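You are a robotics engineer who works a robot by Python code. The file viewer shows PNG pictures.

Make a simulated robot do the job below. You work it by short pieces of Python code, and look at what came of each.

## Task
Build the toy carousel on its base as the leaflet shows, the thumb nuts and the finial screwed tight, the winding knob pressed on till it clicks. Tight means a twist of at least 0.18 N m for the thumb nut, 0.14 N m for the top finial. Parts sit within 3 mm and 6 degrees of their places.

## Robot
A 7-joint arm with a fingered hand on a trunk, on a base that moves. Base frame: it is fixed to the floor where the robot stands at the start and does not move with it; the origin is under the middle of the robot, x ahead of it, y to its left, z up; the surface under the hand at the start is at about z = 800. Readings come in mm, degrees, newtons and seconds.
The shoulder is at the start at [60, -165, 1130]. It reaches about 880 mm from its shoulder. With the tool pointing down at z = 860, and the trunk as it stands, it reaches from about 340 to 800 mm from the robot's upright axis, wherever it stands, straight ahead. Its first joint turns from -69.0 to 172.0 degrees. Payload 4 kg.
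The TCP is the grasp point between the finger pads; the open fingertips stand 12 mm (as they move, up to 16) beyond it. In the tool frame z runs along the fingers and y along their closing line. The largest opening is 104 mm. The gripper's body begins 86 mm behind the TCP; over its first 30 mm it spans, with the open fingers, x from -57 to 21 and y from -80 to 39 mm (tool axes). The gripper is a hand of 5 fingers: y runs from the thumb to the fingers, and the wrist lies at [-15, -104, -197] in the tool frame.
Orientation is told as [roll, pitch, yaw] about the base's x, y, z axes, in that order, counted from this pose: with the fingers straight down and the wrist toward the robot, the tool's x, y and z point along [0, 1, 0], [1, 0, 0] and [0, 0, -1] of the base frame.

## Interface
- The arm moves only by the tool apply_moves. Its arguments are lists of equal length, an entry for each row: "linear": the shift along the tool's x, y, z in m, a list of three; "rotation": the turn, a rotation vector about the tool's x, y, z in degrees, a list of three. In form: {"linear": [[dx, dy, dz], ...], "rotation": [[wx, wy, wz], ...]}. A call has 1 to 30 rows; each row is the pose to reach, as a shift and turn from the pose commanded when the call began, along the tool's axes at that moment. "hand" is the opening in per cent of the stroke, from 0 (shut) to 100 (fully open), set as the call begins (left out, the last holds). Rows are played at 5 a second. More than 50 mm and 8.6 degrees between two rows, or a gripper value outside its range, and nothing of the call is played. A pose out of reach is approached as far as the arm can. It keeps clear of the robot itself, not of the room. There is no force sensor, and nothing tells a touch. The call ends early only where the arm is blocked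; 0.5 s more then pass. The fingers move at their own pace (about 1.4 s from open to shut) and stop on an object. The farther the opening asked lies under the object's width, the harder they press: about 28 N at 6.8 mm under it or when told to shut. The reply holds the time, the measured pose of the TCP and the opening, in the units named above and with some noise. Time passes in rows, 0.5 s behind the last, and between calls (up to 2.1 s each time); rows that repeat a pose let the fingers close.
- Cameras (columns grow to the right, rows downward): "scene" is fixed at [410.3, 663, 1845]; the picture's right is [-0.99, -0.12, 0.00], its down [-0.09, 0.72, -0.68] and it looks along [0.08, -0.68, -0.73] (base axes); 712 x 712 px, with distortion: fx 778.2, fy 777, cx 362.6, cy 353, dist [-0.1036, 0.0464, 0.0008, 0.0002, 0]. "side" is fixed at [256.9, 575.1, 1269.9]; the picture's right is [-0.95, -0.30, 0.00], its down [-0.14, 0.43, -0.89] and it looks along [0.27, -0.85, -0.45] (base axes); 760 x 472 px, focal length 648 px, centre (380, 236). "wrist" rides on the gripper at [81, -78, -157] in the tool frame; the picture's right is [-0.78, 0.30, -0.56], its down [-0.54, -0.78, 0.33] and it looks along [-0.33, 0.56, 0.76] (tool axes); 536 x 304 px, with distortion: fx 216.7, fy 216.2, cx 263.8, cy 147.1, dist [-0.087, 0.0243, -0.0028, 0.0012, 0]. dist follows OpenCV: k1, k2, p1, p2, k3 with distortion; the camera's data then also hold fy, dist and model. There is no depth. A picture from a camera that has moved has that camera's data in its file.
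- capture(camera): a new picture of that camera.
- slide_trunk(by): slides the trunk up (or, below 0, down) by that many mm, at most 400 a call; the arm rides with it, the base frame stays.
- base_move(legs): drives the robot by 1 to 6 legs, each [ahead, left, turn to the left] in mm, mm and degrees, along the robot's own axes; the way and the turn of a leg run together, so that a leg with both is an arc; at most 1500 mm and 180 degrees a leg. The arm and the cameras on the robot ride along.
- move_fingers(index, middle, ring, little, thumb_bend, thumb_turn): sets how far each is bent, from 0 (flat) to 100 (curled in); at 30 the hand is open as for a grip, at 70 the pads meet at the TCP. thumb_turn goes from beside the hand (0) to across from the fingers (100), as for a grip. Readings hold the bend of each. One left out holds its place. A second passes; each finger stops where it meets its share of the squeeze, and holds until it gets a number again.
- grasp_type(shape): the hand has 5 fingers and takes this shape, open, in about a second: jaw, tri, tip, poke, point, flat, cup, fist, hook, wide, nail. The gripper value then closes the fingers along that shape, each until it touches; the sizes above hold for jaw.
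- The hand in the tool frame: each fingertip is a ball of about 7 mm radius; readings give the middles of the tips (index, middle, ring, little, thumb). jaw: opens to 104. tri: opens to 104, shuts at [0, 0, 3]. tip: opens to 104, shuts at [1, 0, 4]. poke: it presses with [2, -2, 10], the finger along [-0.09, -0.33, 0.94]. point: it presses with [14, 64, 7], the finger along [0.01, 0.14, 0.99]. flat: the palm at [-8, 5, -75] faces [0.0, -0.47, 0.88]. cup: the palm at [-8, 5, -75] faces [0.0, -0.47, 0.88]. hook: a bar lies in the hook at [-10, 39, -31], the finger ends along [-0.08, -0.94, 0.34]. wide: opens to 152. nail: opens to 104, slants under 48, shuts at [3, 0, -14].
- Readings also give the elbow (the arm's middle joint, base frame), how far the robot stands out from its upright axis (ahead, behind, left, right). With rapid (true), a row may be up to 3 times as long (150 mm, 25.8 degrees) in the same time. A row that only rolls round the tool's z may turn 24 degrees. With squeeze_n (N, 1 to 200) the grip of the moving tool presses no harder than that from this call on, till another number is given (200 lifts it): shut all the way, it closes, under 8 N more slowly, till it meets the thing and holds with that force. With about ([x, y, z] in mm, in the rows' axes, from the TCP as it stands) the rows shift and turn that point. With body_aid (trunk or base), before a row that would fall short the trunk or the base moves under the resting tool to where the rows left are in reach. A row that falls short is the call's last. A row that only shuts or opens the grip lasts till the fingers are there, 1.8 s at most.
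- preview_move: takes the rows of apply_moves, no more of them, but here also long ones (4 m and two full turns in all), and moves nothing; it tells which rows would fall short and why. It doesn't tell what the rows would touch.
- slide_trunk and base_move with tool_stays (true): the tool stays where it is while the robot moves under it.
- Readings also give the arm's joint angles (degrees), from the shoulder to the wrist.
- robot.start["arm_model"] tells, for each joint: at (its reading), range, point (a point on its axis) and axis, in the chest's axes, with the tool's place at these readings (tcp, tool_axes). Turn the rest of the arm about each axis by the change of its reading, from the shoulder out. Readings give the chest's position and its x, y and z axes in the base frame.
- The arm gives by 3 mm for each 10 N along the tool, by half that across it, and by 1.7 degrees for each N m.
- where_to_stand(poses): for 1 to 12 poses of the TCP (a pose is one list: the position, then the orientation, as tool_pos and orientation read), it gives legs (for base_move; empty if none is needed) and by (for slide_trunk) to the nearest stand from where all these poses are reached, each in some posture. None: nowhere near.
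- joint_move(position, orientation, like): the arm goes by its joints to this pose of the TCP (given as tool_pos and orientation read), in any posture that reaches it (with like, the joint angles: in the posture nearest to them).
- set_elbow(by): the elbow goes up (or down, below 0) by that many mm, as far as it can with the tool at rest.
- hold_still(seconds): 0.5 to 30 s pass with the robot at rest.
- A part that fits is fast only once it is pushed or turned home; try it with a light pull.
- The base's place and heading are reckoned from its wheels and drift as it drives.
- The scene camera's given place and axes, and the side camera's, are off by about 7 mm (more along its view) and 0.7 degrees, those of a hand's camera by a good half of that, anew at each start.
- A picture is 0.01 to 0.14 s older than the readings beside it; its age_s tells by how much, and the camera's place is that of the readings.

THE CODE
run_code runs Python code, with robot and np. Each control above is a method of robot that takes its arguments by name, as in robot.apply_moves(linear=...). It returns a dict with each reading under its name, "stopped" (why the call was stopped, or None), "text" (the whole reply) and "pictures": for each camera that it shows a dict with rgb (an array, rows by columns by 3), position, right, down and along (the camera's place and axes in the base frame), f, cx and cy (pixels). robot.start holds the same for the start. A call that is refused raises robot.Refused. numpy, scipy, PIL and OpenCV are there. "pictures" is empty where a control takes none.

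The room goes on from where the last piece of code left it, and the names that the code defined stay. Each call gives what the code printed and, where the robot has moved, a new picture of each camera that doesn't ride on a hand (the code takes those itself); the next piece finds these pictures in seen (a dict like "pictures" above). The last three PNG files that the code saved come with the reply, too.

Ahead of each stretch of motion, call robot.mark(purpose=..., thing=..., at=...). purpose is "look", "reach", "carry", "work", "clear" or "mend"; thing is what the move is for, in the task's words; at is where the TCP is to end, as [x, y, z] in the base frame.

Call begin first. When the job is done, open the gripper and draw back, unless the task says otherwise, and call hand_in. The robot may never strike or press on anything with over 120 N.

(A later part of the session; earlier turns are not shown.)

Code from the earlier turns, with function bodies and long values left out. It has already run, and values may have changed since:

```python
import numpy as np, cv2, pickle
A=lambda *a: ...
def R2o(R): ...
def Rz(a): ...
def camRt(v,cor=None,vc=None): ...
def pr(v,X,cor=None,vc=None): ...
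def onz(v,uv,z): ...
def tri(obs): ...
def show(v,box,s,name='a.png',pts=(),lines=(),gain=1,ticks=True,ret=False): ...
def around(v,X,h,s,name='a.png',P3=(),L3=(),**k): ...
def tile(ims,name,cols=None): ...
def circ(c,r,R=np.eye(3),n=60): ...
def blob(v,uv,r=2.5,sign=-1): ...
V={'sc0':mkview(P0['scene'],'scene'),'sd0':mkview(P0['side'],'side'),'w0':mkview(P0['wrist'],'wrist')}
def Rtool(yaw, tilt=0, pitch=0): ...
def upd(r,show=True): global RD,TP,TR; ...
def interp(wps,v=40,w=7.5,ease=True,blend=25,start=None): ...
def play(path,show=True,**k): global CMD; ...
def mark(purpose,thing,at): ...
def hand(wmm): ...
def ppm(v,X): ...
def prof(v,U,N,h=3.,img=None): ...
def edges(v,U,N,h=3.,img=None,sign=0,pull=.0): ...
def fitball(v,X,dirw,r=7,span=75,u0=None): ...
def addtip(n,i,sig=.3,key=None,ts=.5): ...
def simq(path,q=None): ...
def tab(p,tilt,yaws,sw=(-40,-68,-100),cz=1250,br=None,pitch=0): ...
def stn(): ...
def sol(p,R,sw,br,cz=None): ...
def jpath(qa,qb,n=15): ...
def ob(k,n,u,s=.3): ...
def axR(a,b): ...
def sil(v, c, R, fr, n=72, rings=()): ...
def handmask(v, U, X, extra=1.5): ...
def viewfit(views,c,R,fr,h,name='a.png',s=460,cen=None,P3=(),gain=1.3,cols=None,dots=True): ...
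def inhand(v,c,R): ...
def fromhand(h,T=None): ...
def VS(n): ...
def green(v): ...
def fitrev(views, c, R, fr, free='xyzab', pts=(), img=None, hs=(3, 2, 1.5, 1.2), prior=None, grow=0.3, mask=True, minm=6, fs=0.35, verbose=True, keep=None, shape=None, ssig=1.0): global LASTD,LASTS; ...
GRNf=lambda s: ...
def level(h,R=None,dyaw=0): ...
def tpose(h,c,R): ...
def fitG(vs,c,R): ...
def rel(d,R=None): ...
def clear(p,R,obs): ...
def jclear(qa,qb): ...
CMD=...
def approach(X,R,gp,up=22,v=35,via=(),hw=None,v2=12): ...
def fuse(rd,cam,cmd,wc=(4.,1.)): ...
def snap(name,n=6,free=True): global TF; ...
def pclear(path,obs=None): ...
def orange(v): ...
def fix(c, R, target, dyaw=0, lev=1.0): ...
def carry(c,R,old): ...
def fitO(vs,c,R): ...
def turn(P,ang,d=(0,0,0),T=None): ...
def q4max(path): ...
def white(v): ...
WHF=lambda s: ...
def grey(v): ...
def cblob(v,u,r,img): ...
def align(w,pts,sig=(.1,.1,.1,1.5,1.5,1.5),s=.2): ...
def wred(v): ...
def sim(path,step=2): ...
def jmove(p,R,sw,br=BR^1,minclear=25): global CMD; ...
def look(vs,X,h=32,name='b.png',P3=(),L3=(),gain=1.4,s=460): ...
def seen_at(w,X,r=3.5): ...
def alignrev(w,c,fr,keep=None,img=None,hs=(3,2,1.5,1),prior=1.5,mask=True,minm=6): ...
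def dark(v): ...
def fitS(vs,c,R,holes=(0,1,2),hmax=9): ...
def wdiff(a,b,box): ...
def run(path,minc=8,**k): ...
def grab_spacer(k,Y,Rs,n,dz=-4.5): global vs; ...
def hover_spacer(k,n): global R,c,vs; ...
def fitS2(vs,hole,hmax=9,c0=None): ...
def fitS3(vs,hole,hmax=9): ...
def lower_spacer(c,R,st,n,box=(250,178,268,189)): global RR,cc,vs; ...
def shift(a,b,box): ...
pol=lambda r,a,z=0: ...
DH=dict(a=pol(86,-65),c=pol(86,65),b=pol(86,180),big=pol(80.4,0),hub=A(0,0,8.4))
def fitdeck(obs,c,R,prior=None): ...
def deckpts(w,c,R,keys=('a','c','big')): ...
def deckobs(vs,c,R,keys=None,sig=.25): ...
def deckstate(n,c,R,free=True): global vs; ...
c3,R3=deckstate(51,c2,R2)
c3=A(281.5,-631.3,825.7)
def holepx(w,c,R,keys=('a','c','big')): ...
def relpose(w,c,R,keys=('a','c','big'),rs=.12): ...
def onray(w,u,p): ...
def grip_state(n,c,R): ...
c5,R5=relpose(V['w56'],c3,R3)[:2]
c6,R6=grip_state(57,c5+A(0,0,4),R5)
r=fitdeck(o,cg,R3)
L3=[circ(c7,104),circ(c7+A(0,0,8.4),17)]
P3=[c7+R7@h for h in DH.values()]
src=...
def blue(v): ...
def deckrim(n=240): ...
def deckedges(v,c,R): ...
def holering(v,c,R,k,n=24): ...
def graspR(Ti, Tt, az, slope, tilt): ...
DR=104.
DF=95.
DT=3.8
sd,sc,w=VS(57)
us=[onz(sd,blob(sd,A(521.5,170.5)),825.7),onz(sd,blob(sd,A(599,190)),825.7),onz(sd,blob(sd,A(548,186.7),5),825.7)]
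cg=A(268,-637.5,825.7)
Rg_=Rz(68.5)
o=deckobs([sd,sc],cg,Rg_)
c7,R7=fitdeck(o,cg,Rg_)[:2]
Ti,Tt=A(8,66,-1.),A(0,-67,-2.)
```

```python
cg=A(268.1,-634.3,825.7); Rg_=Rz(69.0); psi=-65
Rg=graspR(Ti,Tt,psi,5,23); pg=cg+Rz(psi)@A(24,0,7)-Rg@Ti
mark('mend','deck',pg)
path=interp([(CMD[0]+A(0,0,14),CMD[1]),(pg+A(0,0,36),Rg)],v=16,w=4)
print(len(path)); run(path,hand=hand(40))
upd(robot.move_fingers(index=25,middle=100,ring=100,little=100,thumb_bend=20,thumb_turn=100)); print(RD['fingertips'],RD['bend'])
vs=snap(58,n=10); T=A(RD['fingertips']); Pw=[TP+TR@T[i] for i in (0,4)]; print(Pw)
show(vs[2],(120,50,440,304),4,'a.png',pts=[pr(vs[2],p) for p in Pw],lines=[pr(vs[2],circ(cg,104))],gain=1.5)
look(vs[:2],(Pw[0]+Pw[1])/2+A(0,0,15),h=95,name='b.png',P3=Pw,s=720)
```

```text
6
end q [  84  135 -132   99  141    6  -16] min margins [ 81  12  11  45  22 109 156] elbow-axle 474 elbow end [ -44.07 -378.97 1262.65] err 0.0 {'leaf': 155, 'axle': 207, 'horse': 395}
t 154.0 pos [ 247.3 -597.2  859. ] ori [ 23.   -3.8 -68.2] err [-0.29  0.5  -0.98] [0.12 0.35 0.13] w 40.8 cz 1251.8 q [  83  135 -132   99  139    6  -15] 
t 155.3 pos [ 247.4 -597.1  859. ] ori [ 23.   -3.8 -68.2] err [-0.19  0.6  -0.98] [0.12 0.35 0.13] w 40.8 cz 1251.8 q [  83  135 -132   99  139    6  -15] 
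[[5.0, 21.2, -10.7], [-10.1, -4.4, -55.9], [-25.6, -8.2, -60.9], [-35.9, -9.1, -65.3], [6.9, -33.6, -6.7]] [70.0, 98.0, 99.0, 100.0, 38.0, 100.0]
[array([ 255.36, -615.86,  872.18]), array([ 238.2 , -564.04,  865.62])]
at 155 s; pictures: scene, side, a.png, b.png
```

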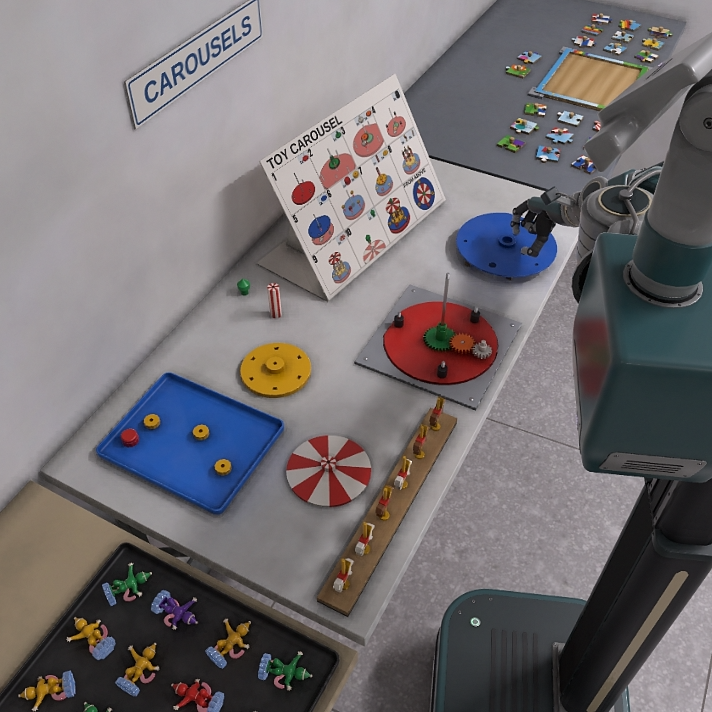

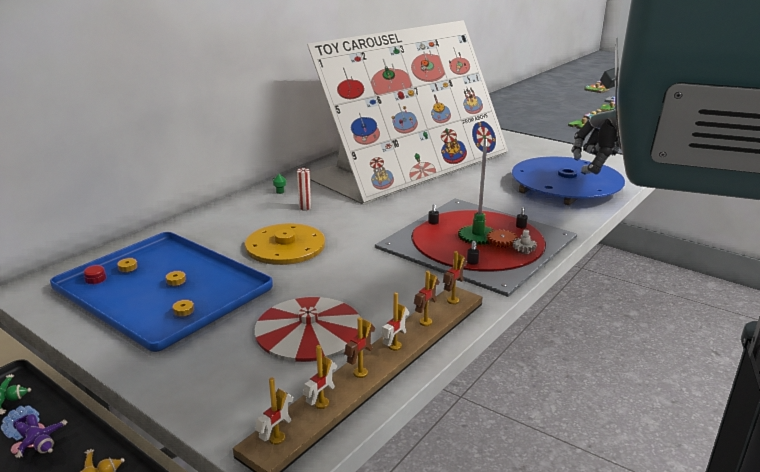

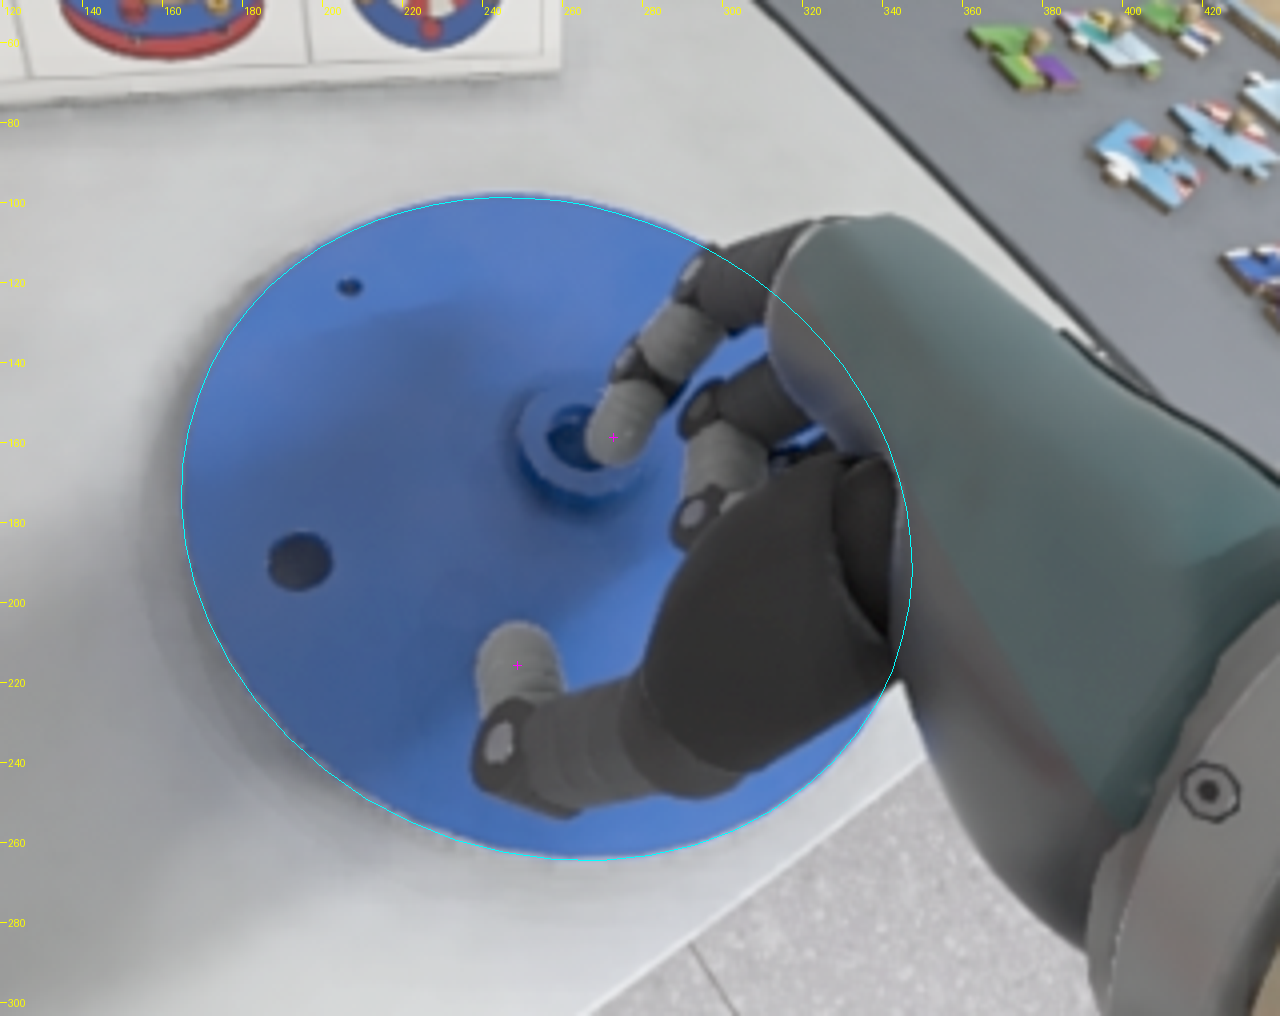

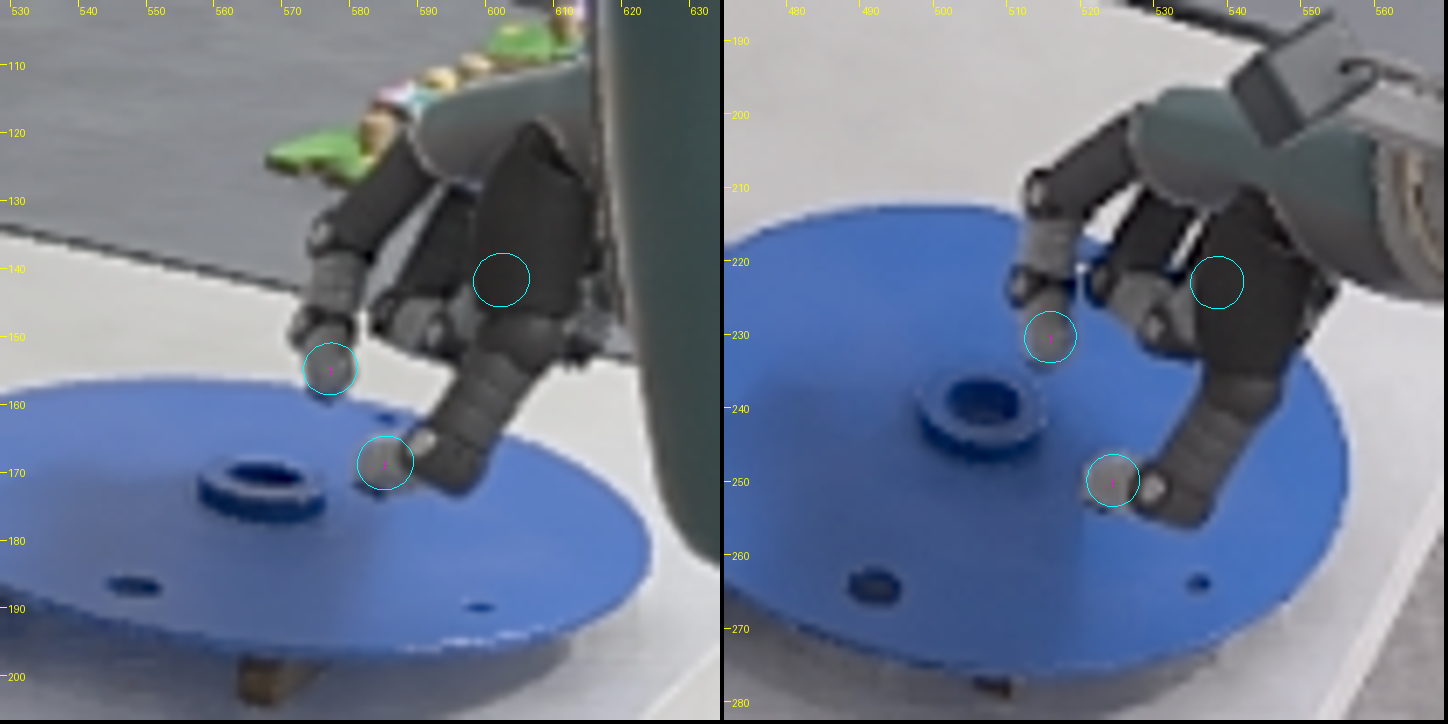

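```python
print(RD['text'])
w2=snap(59,n=4)[2]
print(wdiff(V['w58'],w2,(240,200,262,230)))
r=robot.preview_move(linear=[[0,0,0]],rotation=[[0,0,0]]); print(r['text'])
```

```text
t: 155.3
tool_pos: [247.4, -597.1, 859.0]
orientation: [23.0, -3.8, -68.2]
grip_width: 40.8
shape: fingers
bend: [70.0, 98.0, 99.0, 100.0, 38.0, 100.0]
fingertips: [[5.0, 21.2, -10.7], [-10.1, -4.4, -55.9], [-25.6, -8.2, -60.9], [-35.9, -9.1, -65.3], [6.9, -33.6, -6.7]]
joint angles: [83.2, 135.0, -132.4, 99.3, 139.4, 5.8, -15.3]
elbow: [-40.3, -374.0, 1268.3]
trunk travel left (down, up): [-747.0, 163.0]
robot x, y, heading: [130.5, 42.0, -0.0]
stands out: [240.0, 253.0, 240.0, 698.0]
chest position: [127.6, 35.6, 1251.8]
chest axes: [[1.0, -0.0007, 0.0011], [0.0007, 1.0, 0.0042], [-0.0011, -0.0042, 1.0]]
(array([0., 0.]), 1.0)
every row is in reach
fingertips at the last pose, as now bent (base frame): [[255.0, -616.0, 873.0], [216.0, -601.0, 906.0], [199.0, -604.0, 905.0], [188.0, -608.0, 905.0], [238.0, -564.0, 866.0]]
at 155 s; pictures: scene, side
```

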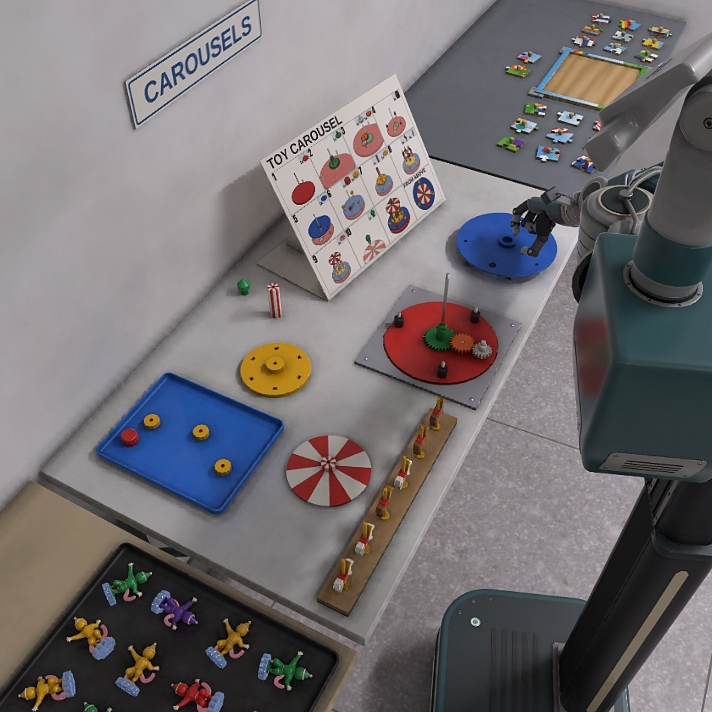

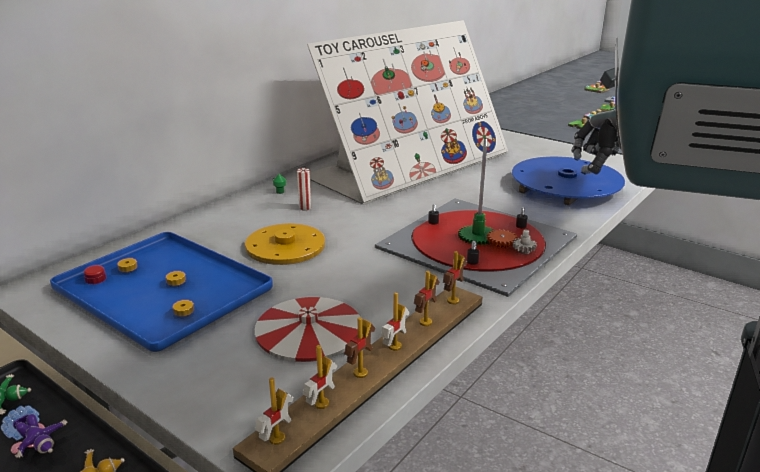

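```python
play([CMD],squeeze_n=20); print(RD['shape'],RD['fingertips'],RD['bend'])
```

```text
t 156.0 pos [ 247.4 -597.1  859. ] ori [ 23.   -3.8 -68.2] err [-0.19  0.6  -0.98] [0.12 0.35 0.13] w 62.5 cz 1251.8 q [  83  135 -132   99  139    6  -15] 
fingers [[5.7, 25.1, -6.4], [-9.9, -6.9, -57.9], [-24.9, -10.1, -62.4], [-35.9, -8.9, -66.3], [6.1, -51.8, 0.0]] [62.0, 100.0, 100.0, 100.0, 38.0, 100.0]
at 156 s; pictures: scene, side
```

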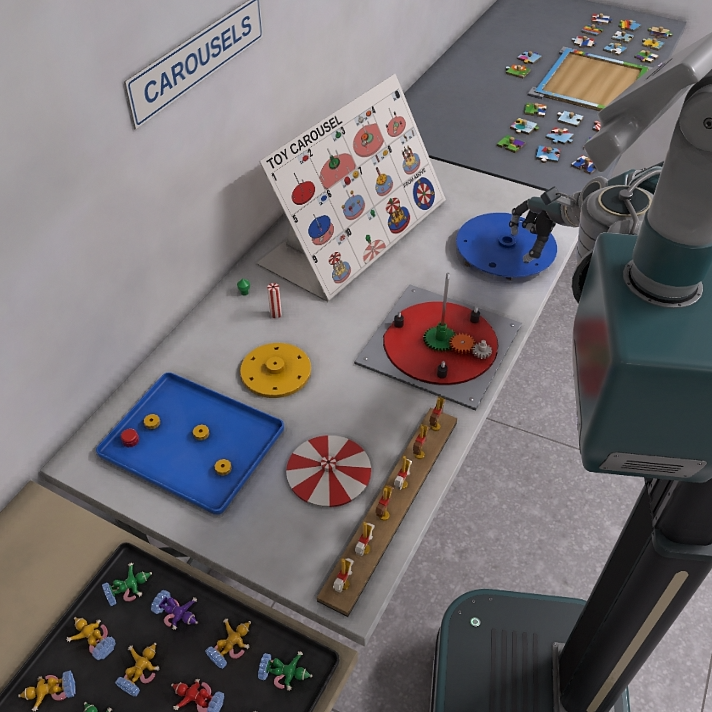

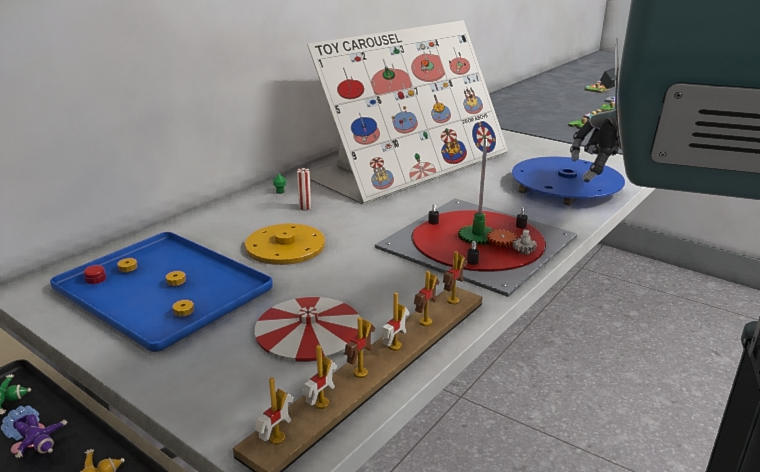

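```python
upd(robot.move_fingers(index=25,thumb_bend=20)); print(RD['fingertips'],RD['bend'])
if abs(RD['bend'][0]-25)>1.5 or abs(RD['bend'][4]-20)>1.5:
    upd(robot.hold_still(seconds=0.6)); print(RD['fingertips'],RD['bend'])
vs=snap(59,n=10); T=A(RD['fingertips']); Pw=[TP+TR@T[i] for i in (0,4)]; print(Pw)
show(vs[2],(120,50,440,304),4,'a.png',pts=[pr(vs[2],p) for p in Pw],lines=[pr(vs[2],circ(cg,104))],gain=1.5)
look(vs[:2],(Pw[0]+Pw[1])/2+A(0,0,15),h=95,name='b.png',P3=Pw,s=720)
```

```text
t 157.3 pos [ 247.4 -597.1  859. ] ori [ 23.   -3.8 -68.2] err [-0.19  0.6  -0.98] [0.12 0.35 0.13] w 89.9 cz 1251.8 q [  83  135 -132   99  139    6  -15] 
[[5.9, 38.5, 0.9], [-9.9, -6.9, -57.9], [-24.9, -10.1, -62.4], [-35.9, -8.9, -66.3], [-0.3, -67.6, -0.6]] [48.0, 100.0, 100.0, 100.0, 26.0, 97.0]
t 157.9 pos [ 247.4 -597.1  859. ] ori [ 23.   -3.8 -68.2] err [-0.19  0.6  -0.98] [0.12 0.35 0.13] w 96.1 cz 1251.8 q [  83  135 -132   99  139    6  -15] 
[[6.7, 43.9, 3.0], [-9.9, -6.9, -57.9], [-24.9, -10.1, -62.4], [-35.9, -8.9, -66.3], [-0.3, -67.6, -0.6]] [42.0, 100.0, 100.0, 100.0, 27.0, 97.0]
[array([ 270.49, -635.05,  861.77]), array([ 221.87, -534.64,  854.95])]
at 158 s; pictures: scene, side, a.png, b.png
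```

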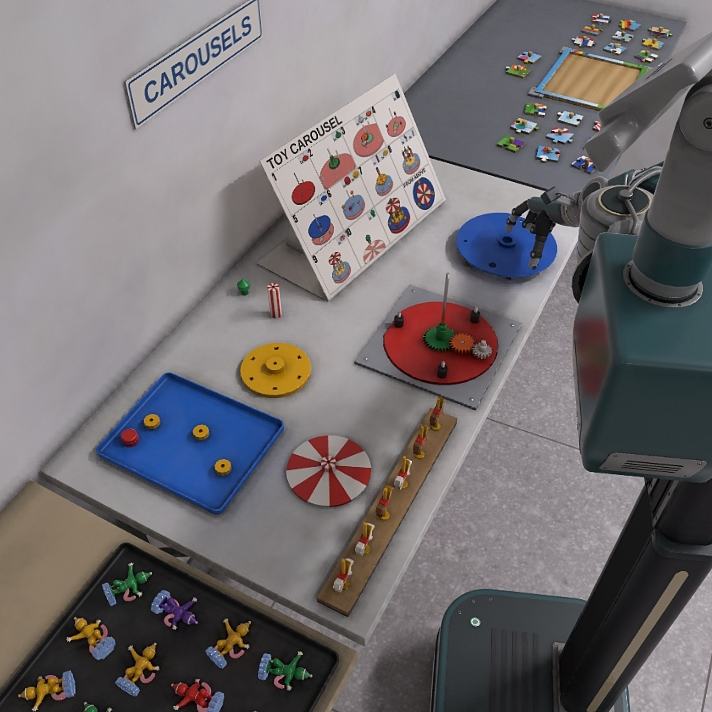

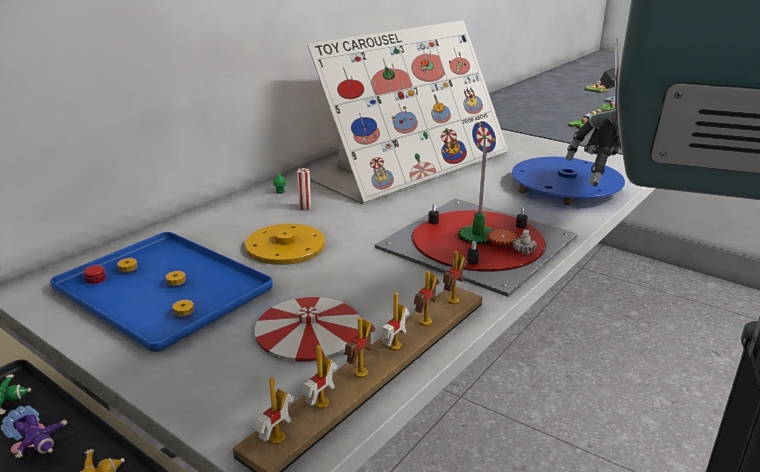

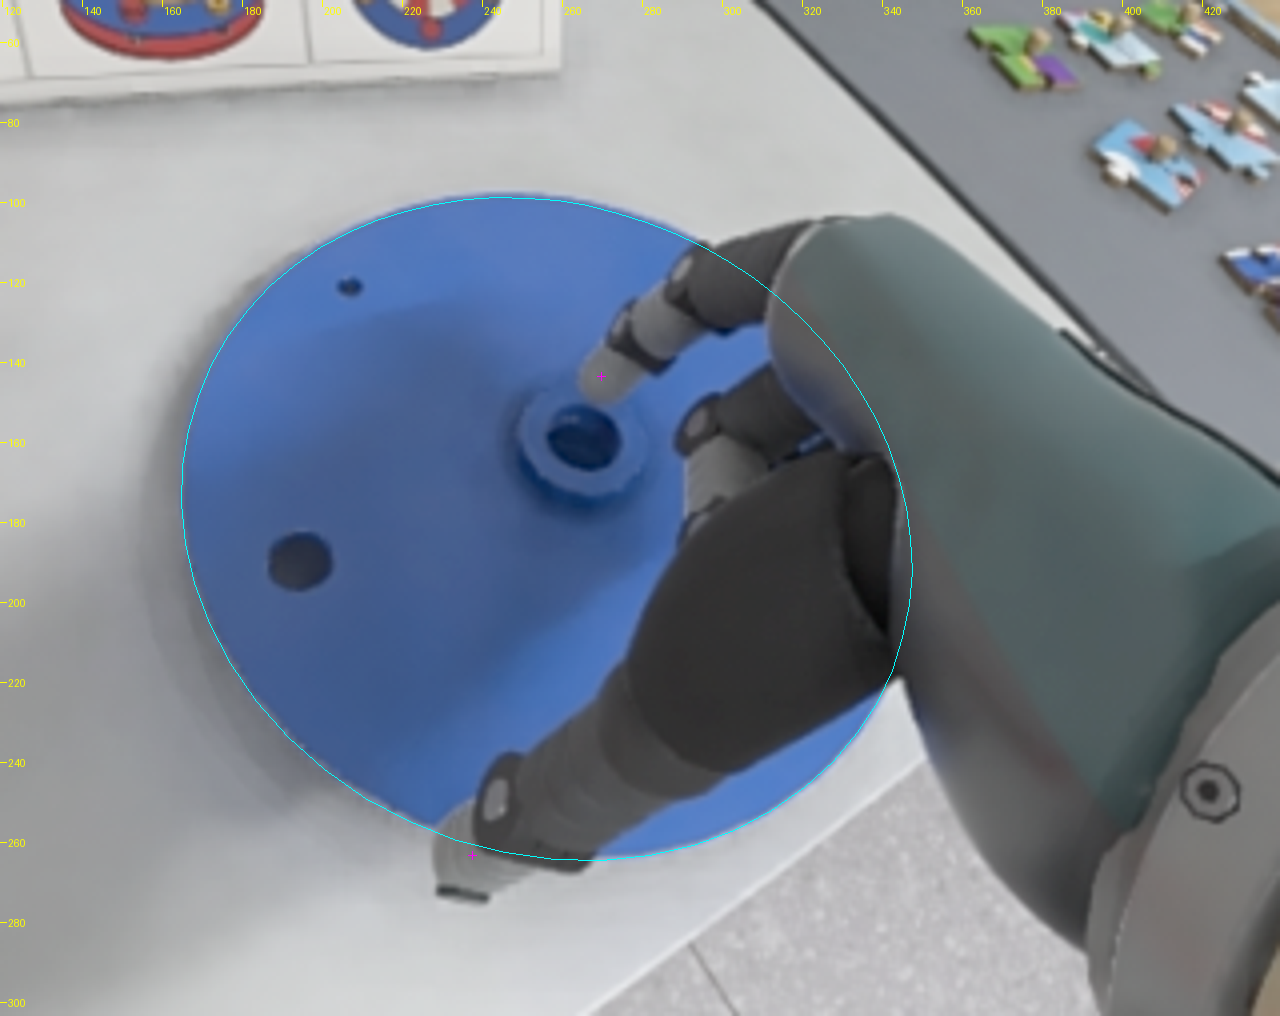

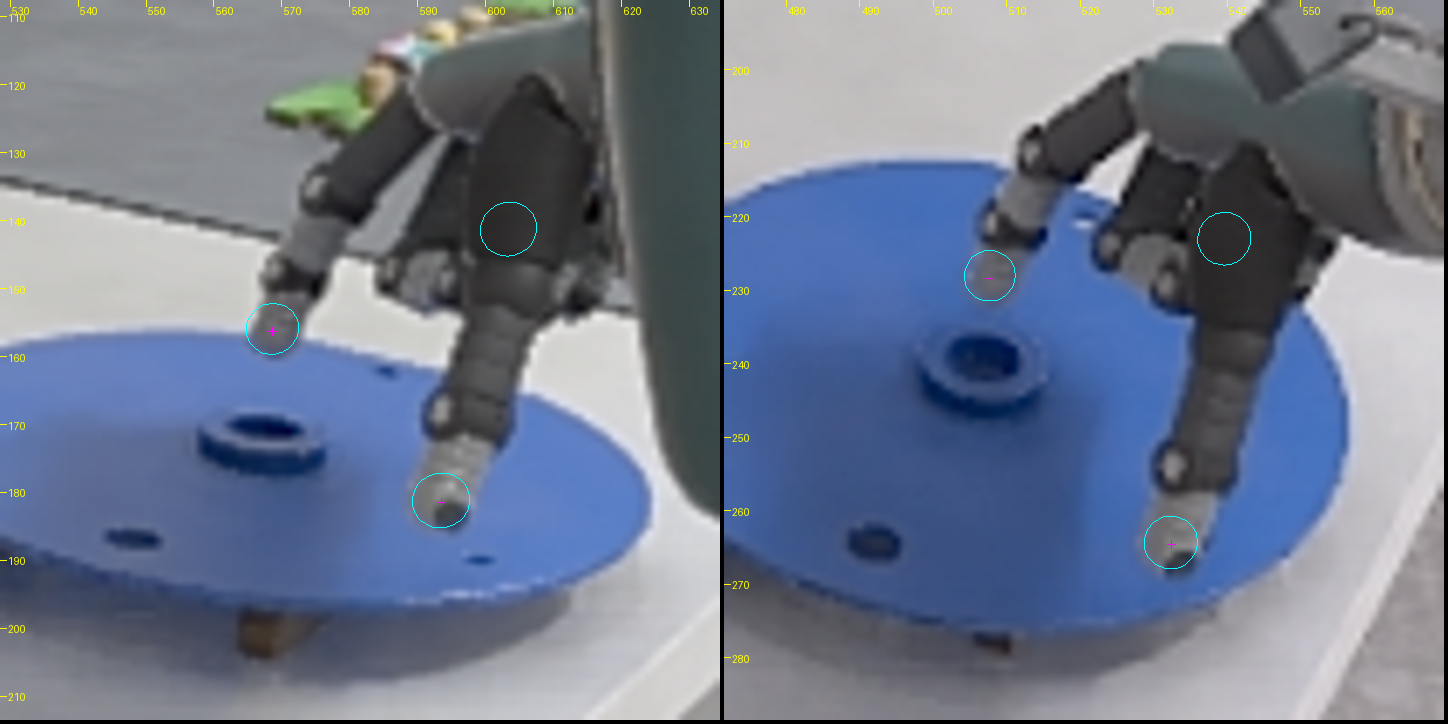

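```python
upd(robot.move_fingers(index=23,thumb_bend=14)); print(RD['fingertips'],RD['bend'])
upd(robot.hold_still(seconds=1.0)); print(RD['fingertips'],RD['bend'])
vs=snap(60,n=10); T=A(RD['fingertips']); Pw=[TP+TR@T[i] for i in (0,4)]; print(Pw)
show(vs[2],(120,50,440,304),4,'a.png',pts=[pr(vs[2],p) for p in Pw],lines=[pr(vs[2],circ(cg,104))],gain=1.5)
look(vs[:2],(Pw[0]+Pw[1])/2+A(0,0,15),h=95,name='b.png',P3=Pw,s=720)
```

```text
t 159.2 pos [ 247.4 -597.1  859. ] ori [ 23.   -3.8 -68.2] err [-0.19  0.6  -0.98] [0.12 0.35 0.13] w 122.6 cz 1251.8 q [  83  135 -132   99  139    6  -15] 
[[6.5, 66.3, -0.3], [-9.9, -6.9, -57.9], [-24.9, -10.1, -62.4], [-35.9, -8.9, -66.3], [1.5, -71.3, -2.7]] [24.0, 100.0, 100.0, 100.0, 22.0, 96.0]
t 160.2 pos [ 247.4 -597.1  859. ] ori [ 23.   -3.8 -68.2] err [-0.19  0.6  -0.98] [0.12 0.35 0.13] w 125.2 cz 1251.8 q [  83  135 -132   99  139    6  -15] 
[[6.8, 68.2, -1.9], [-9.9, -6.9, -57.9], [-24.9, -10.1, -62.4], [-35.9, -8.9, -66.3], [0.7, -72.4, -2.9]] [23.0, 100.0, 100.0, 100.0, 21.0, 96.0]
[array([ 277.69, -657.96,  867.92]), array([ 220.05, -530.03,  857.14])]
at 160 s; pictures: scene, side, a.png, b.png
```

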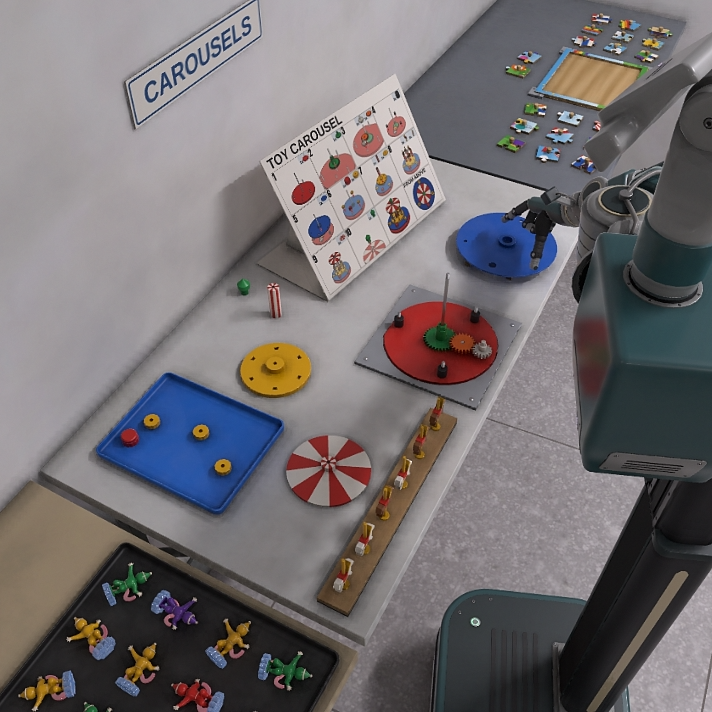

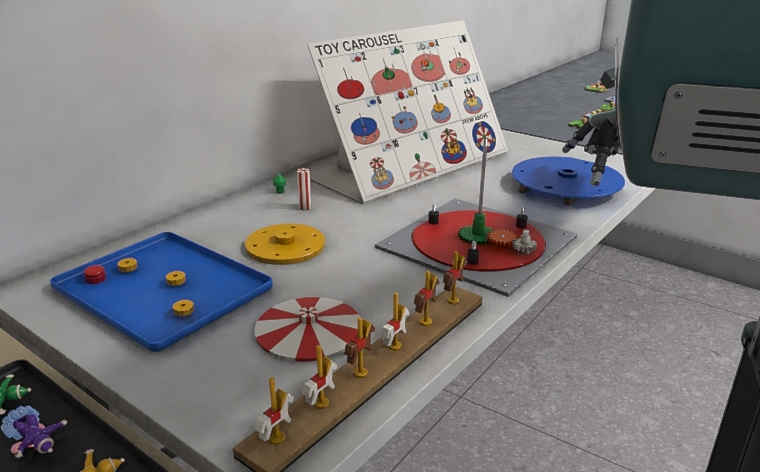

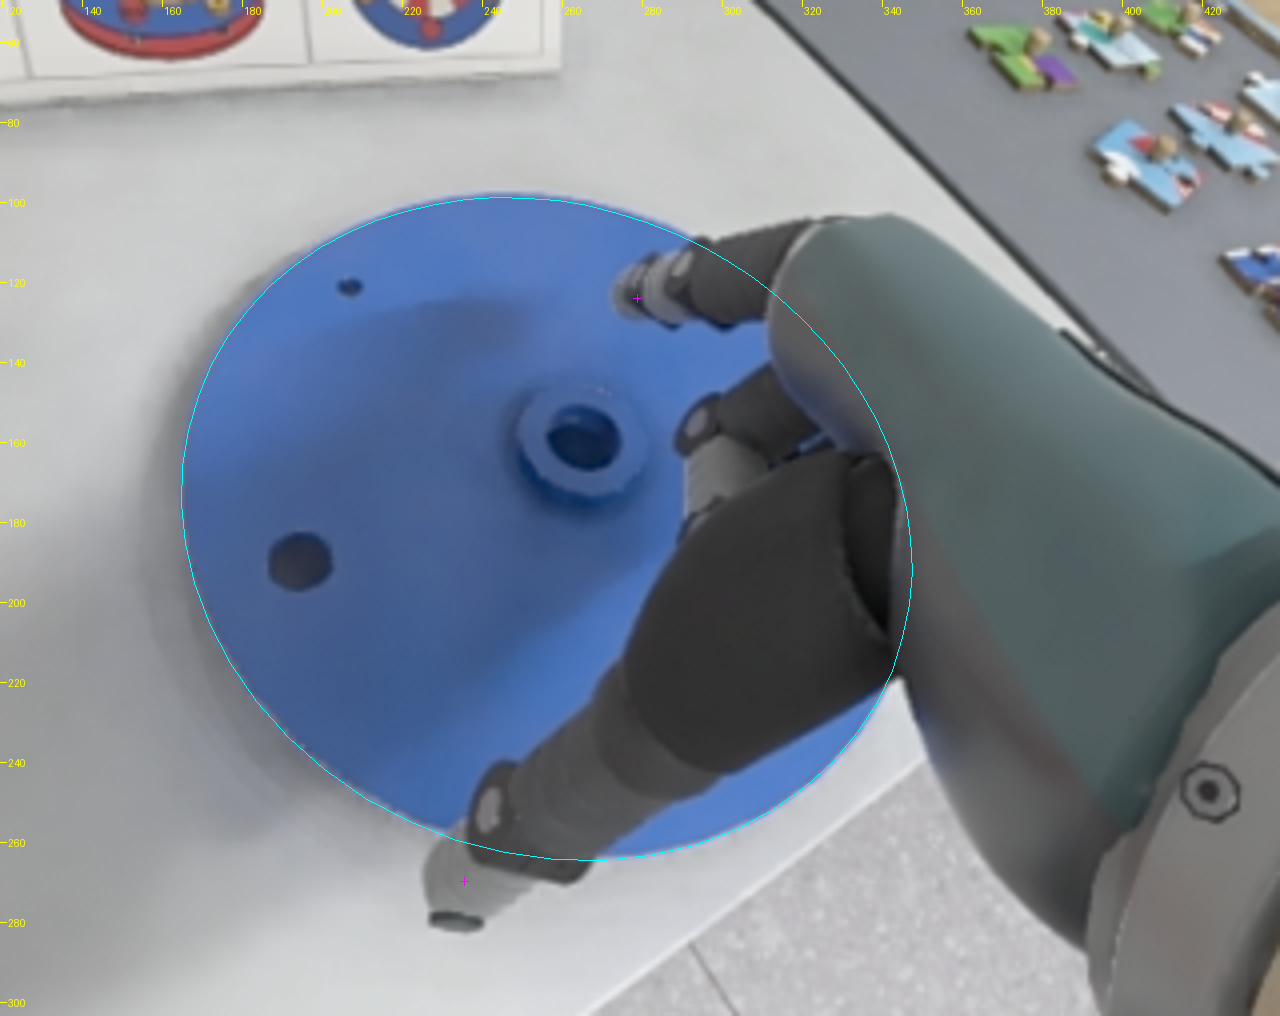

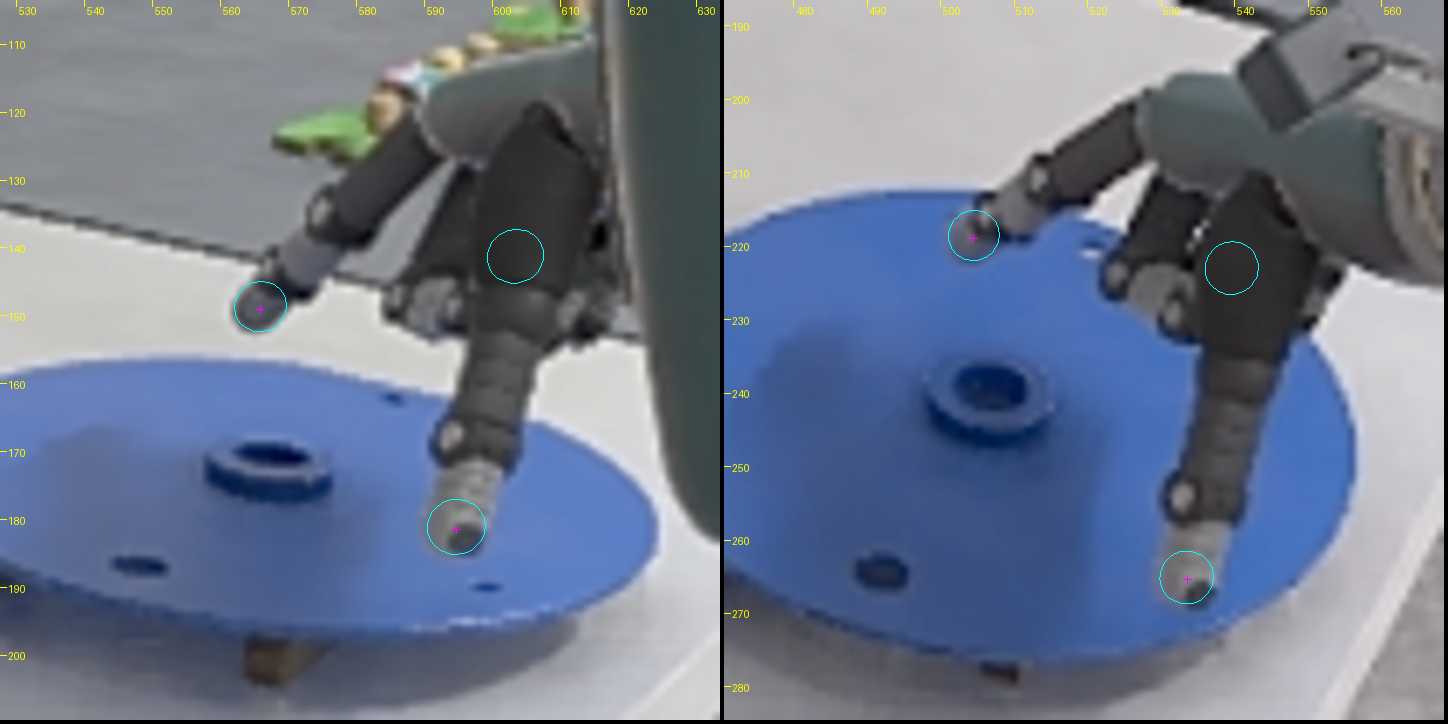

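```python
ims=[]
for n in (59,60):
    for v in VS(n):
        p,Rt=v['T']; P=p+Rt@(v['tips'][0]+A(0,-3,-22)); h=int(42*ppm(v,P))
        ims.append(around(v,P,h,480/(2*h),ret=True,gain=1.8,P3=[p+Rt@v['tips'][0]]))
tile(ims,'a.png',3)
ims=[]
for n in (59,60):
    for v in VS(n):
        p,Rt=v['T']; P=p+Rt@(v['tips'][4]+A(0,5,-22)); h=int(42*ppm(v,P))
        ims.append(around(v,P,h,480/(2*h),ret=True,gain=1.8,P3=[p+Rt@v['tips'][4]]))
tile(ims,'b.png',3)
```

```text
at 160 s; pictures: a.png, b.png
```

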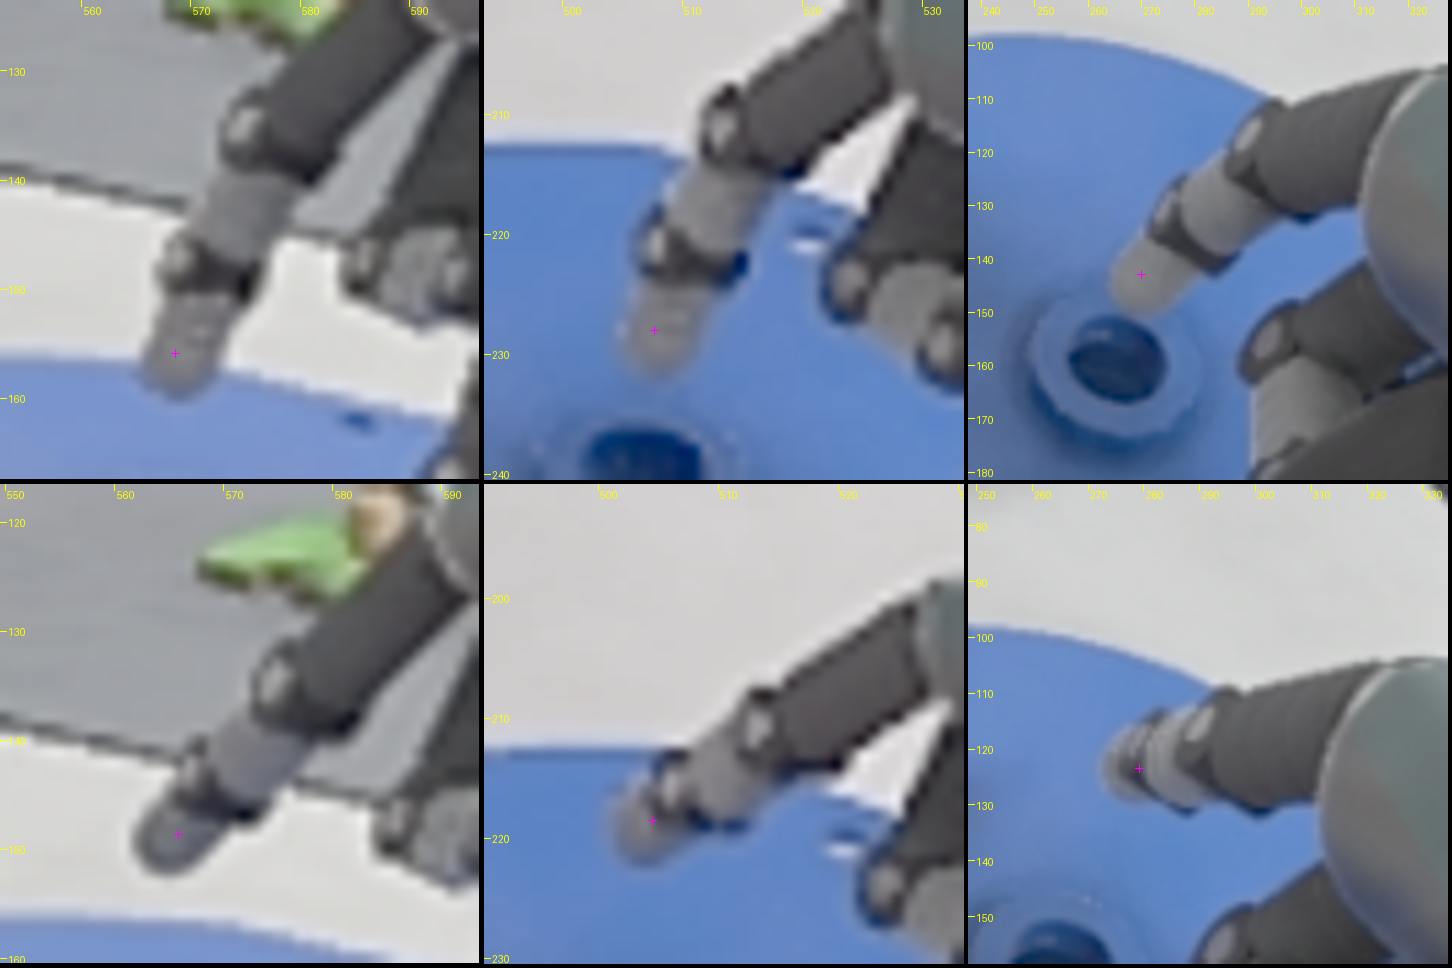

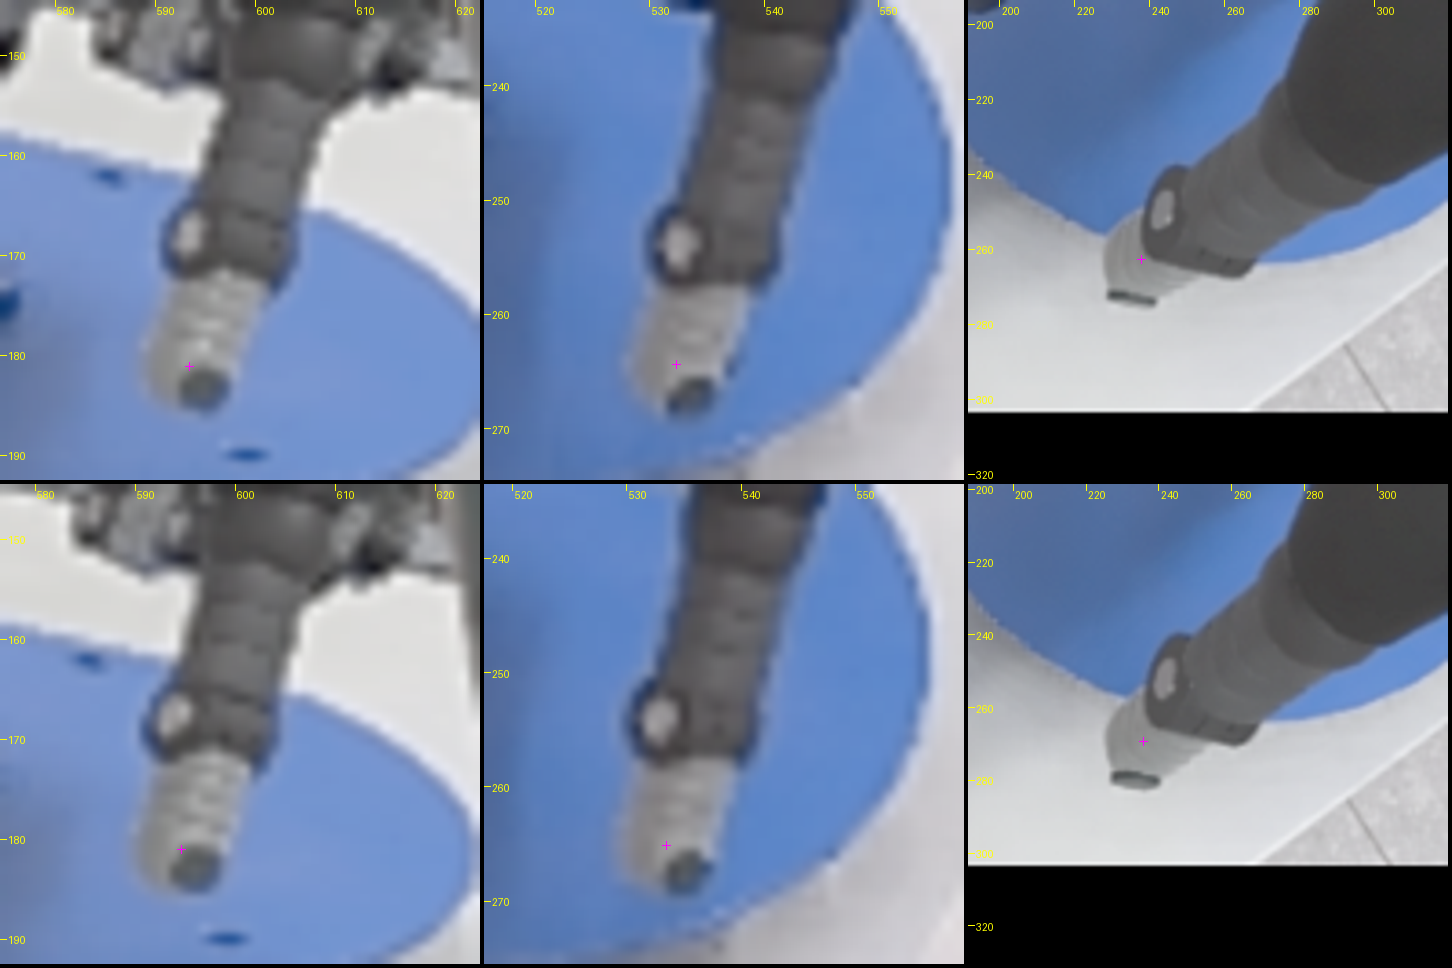

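```python
J={59:dict(DIP=[(568.8,147.2),(507.9,220.9),(275.8,130)],PIP=[(575.2,135.3),(513.5,211.2),(289.7,118.4)],TIP=[(568.4,156.1),(508,228.7),(270.3,144)],IP=[(593.4,167.8),(532.7,253.8),(243.5,249.6)],TNAIL=[(594.7,183.3),(533.6,267),(235,273)]),
   60:dict(DIP=[(567,143.2),(506.5,216.4),(280,118.7)],PIP=[(575.3,135),(513.3,210.5),(289.7,116.2)],TIP=[(565.2,149),(504.1,219),(278.4,123.3)],IP=[(594,167.5),(533,254),(241.6,252.1)],TNAIL=[(596,183),(535.2,267.3),(233.5,279.8)])}
for n in J:
    vs=VS(n); p,Rt=vs[0]['T']
    for k,us in J[n].items():
        X,r=tri(list(zip(vs,map(A,us)))); print(n,k,Rt.T@(X-p),np.abs(r).max())
    print(vs[0]['tips'][[0,4]])
```

```text
59 DIP [ 12.17  50.17 -10.71] 0.3565142213336401
59 PIP [ 15.72  47.4  -36.69] 0.18431188573617874
59 TIP [ 6.05 43.42  3.51] 0.4181004634756391
59 IP [  9.35 -60.5  -20.61] 0.24266824615244786
59 TNAIL [ -0.94 -74.65  -0.08] 0.31850090609373183
[[  6.7  43.9   3. ]
 [ -0.3 -67.6  -0.6]]
60 DIP [ 13.41  62.15 -13.84] 0.9000452036008539
60 PIP [ 16.48  48.68 -37.35] 0.5602392352786865
60 TIP [ 7.1  68.86 -0.63] 0.206342039747625
60 IP [ 10.62 -62.61 -21.85] 0.2414688334965831
60 TNAIL [ -0.08 -79.17  -2.97] 0.44075549329841124
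[[  6.8  68.2  -1.9]
 [  0.7 -72.4  -2.9]]
at 160 s; pictures: none, as the robot has not moved
```

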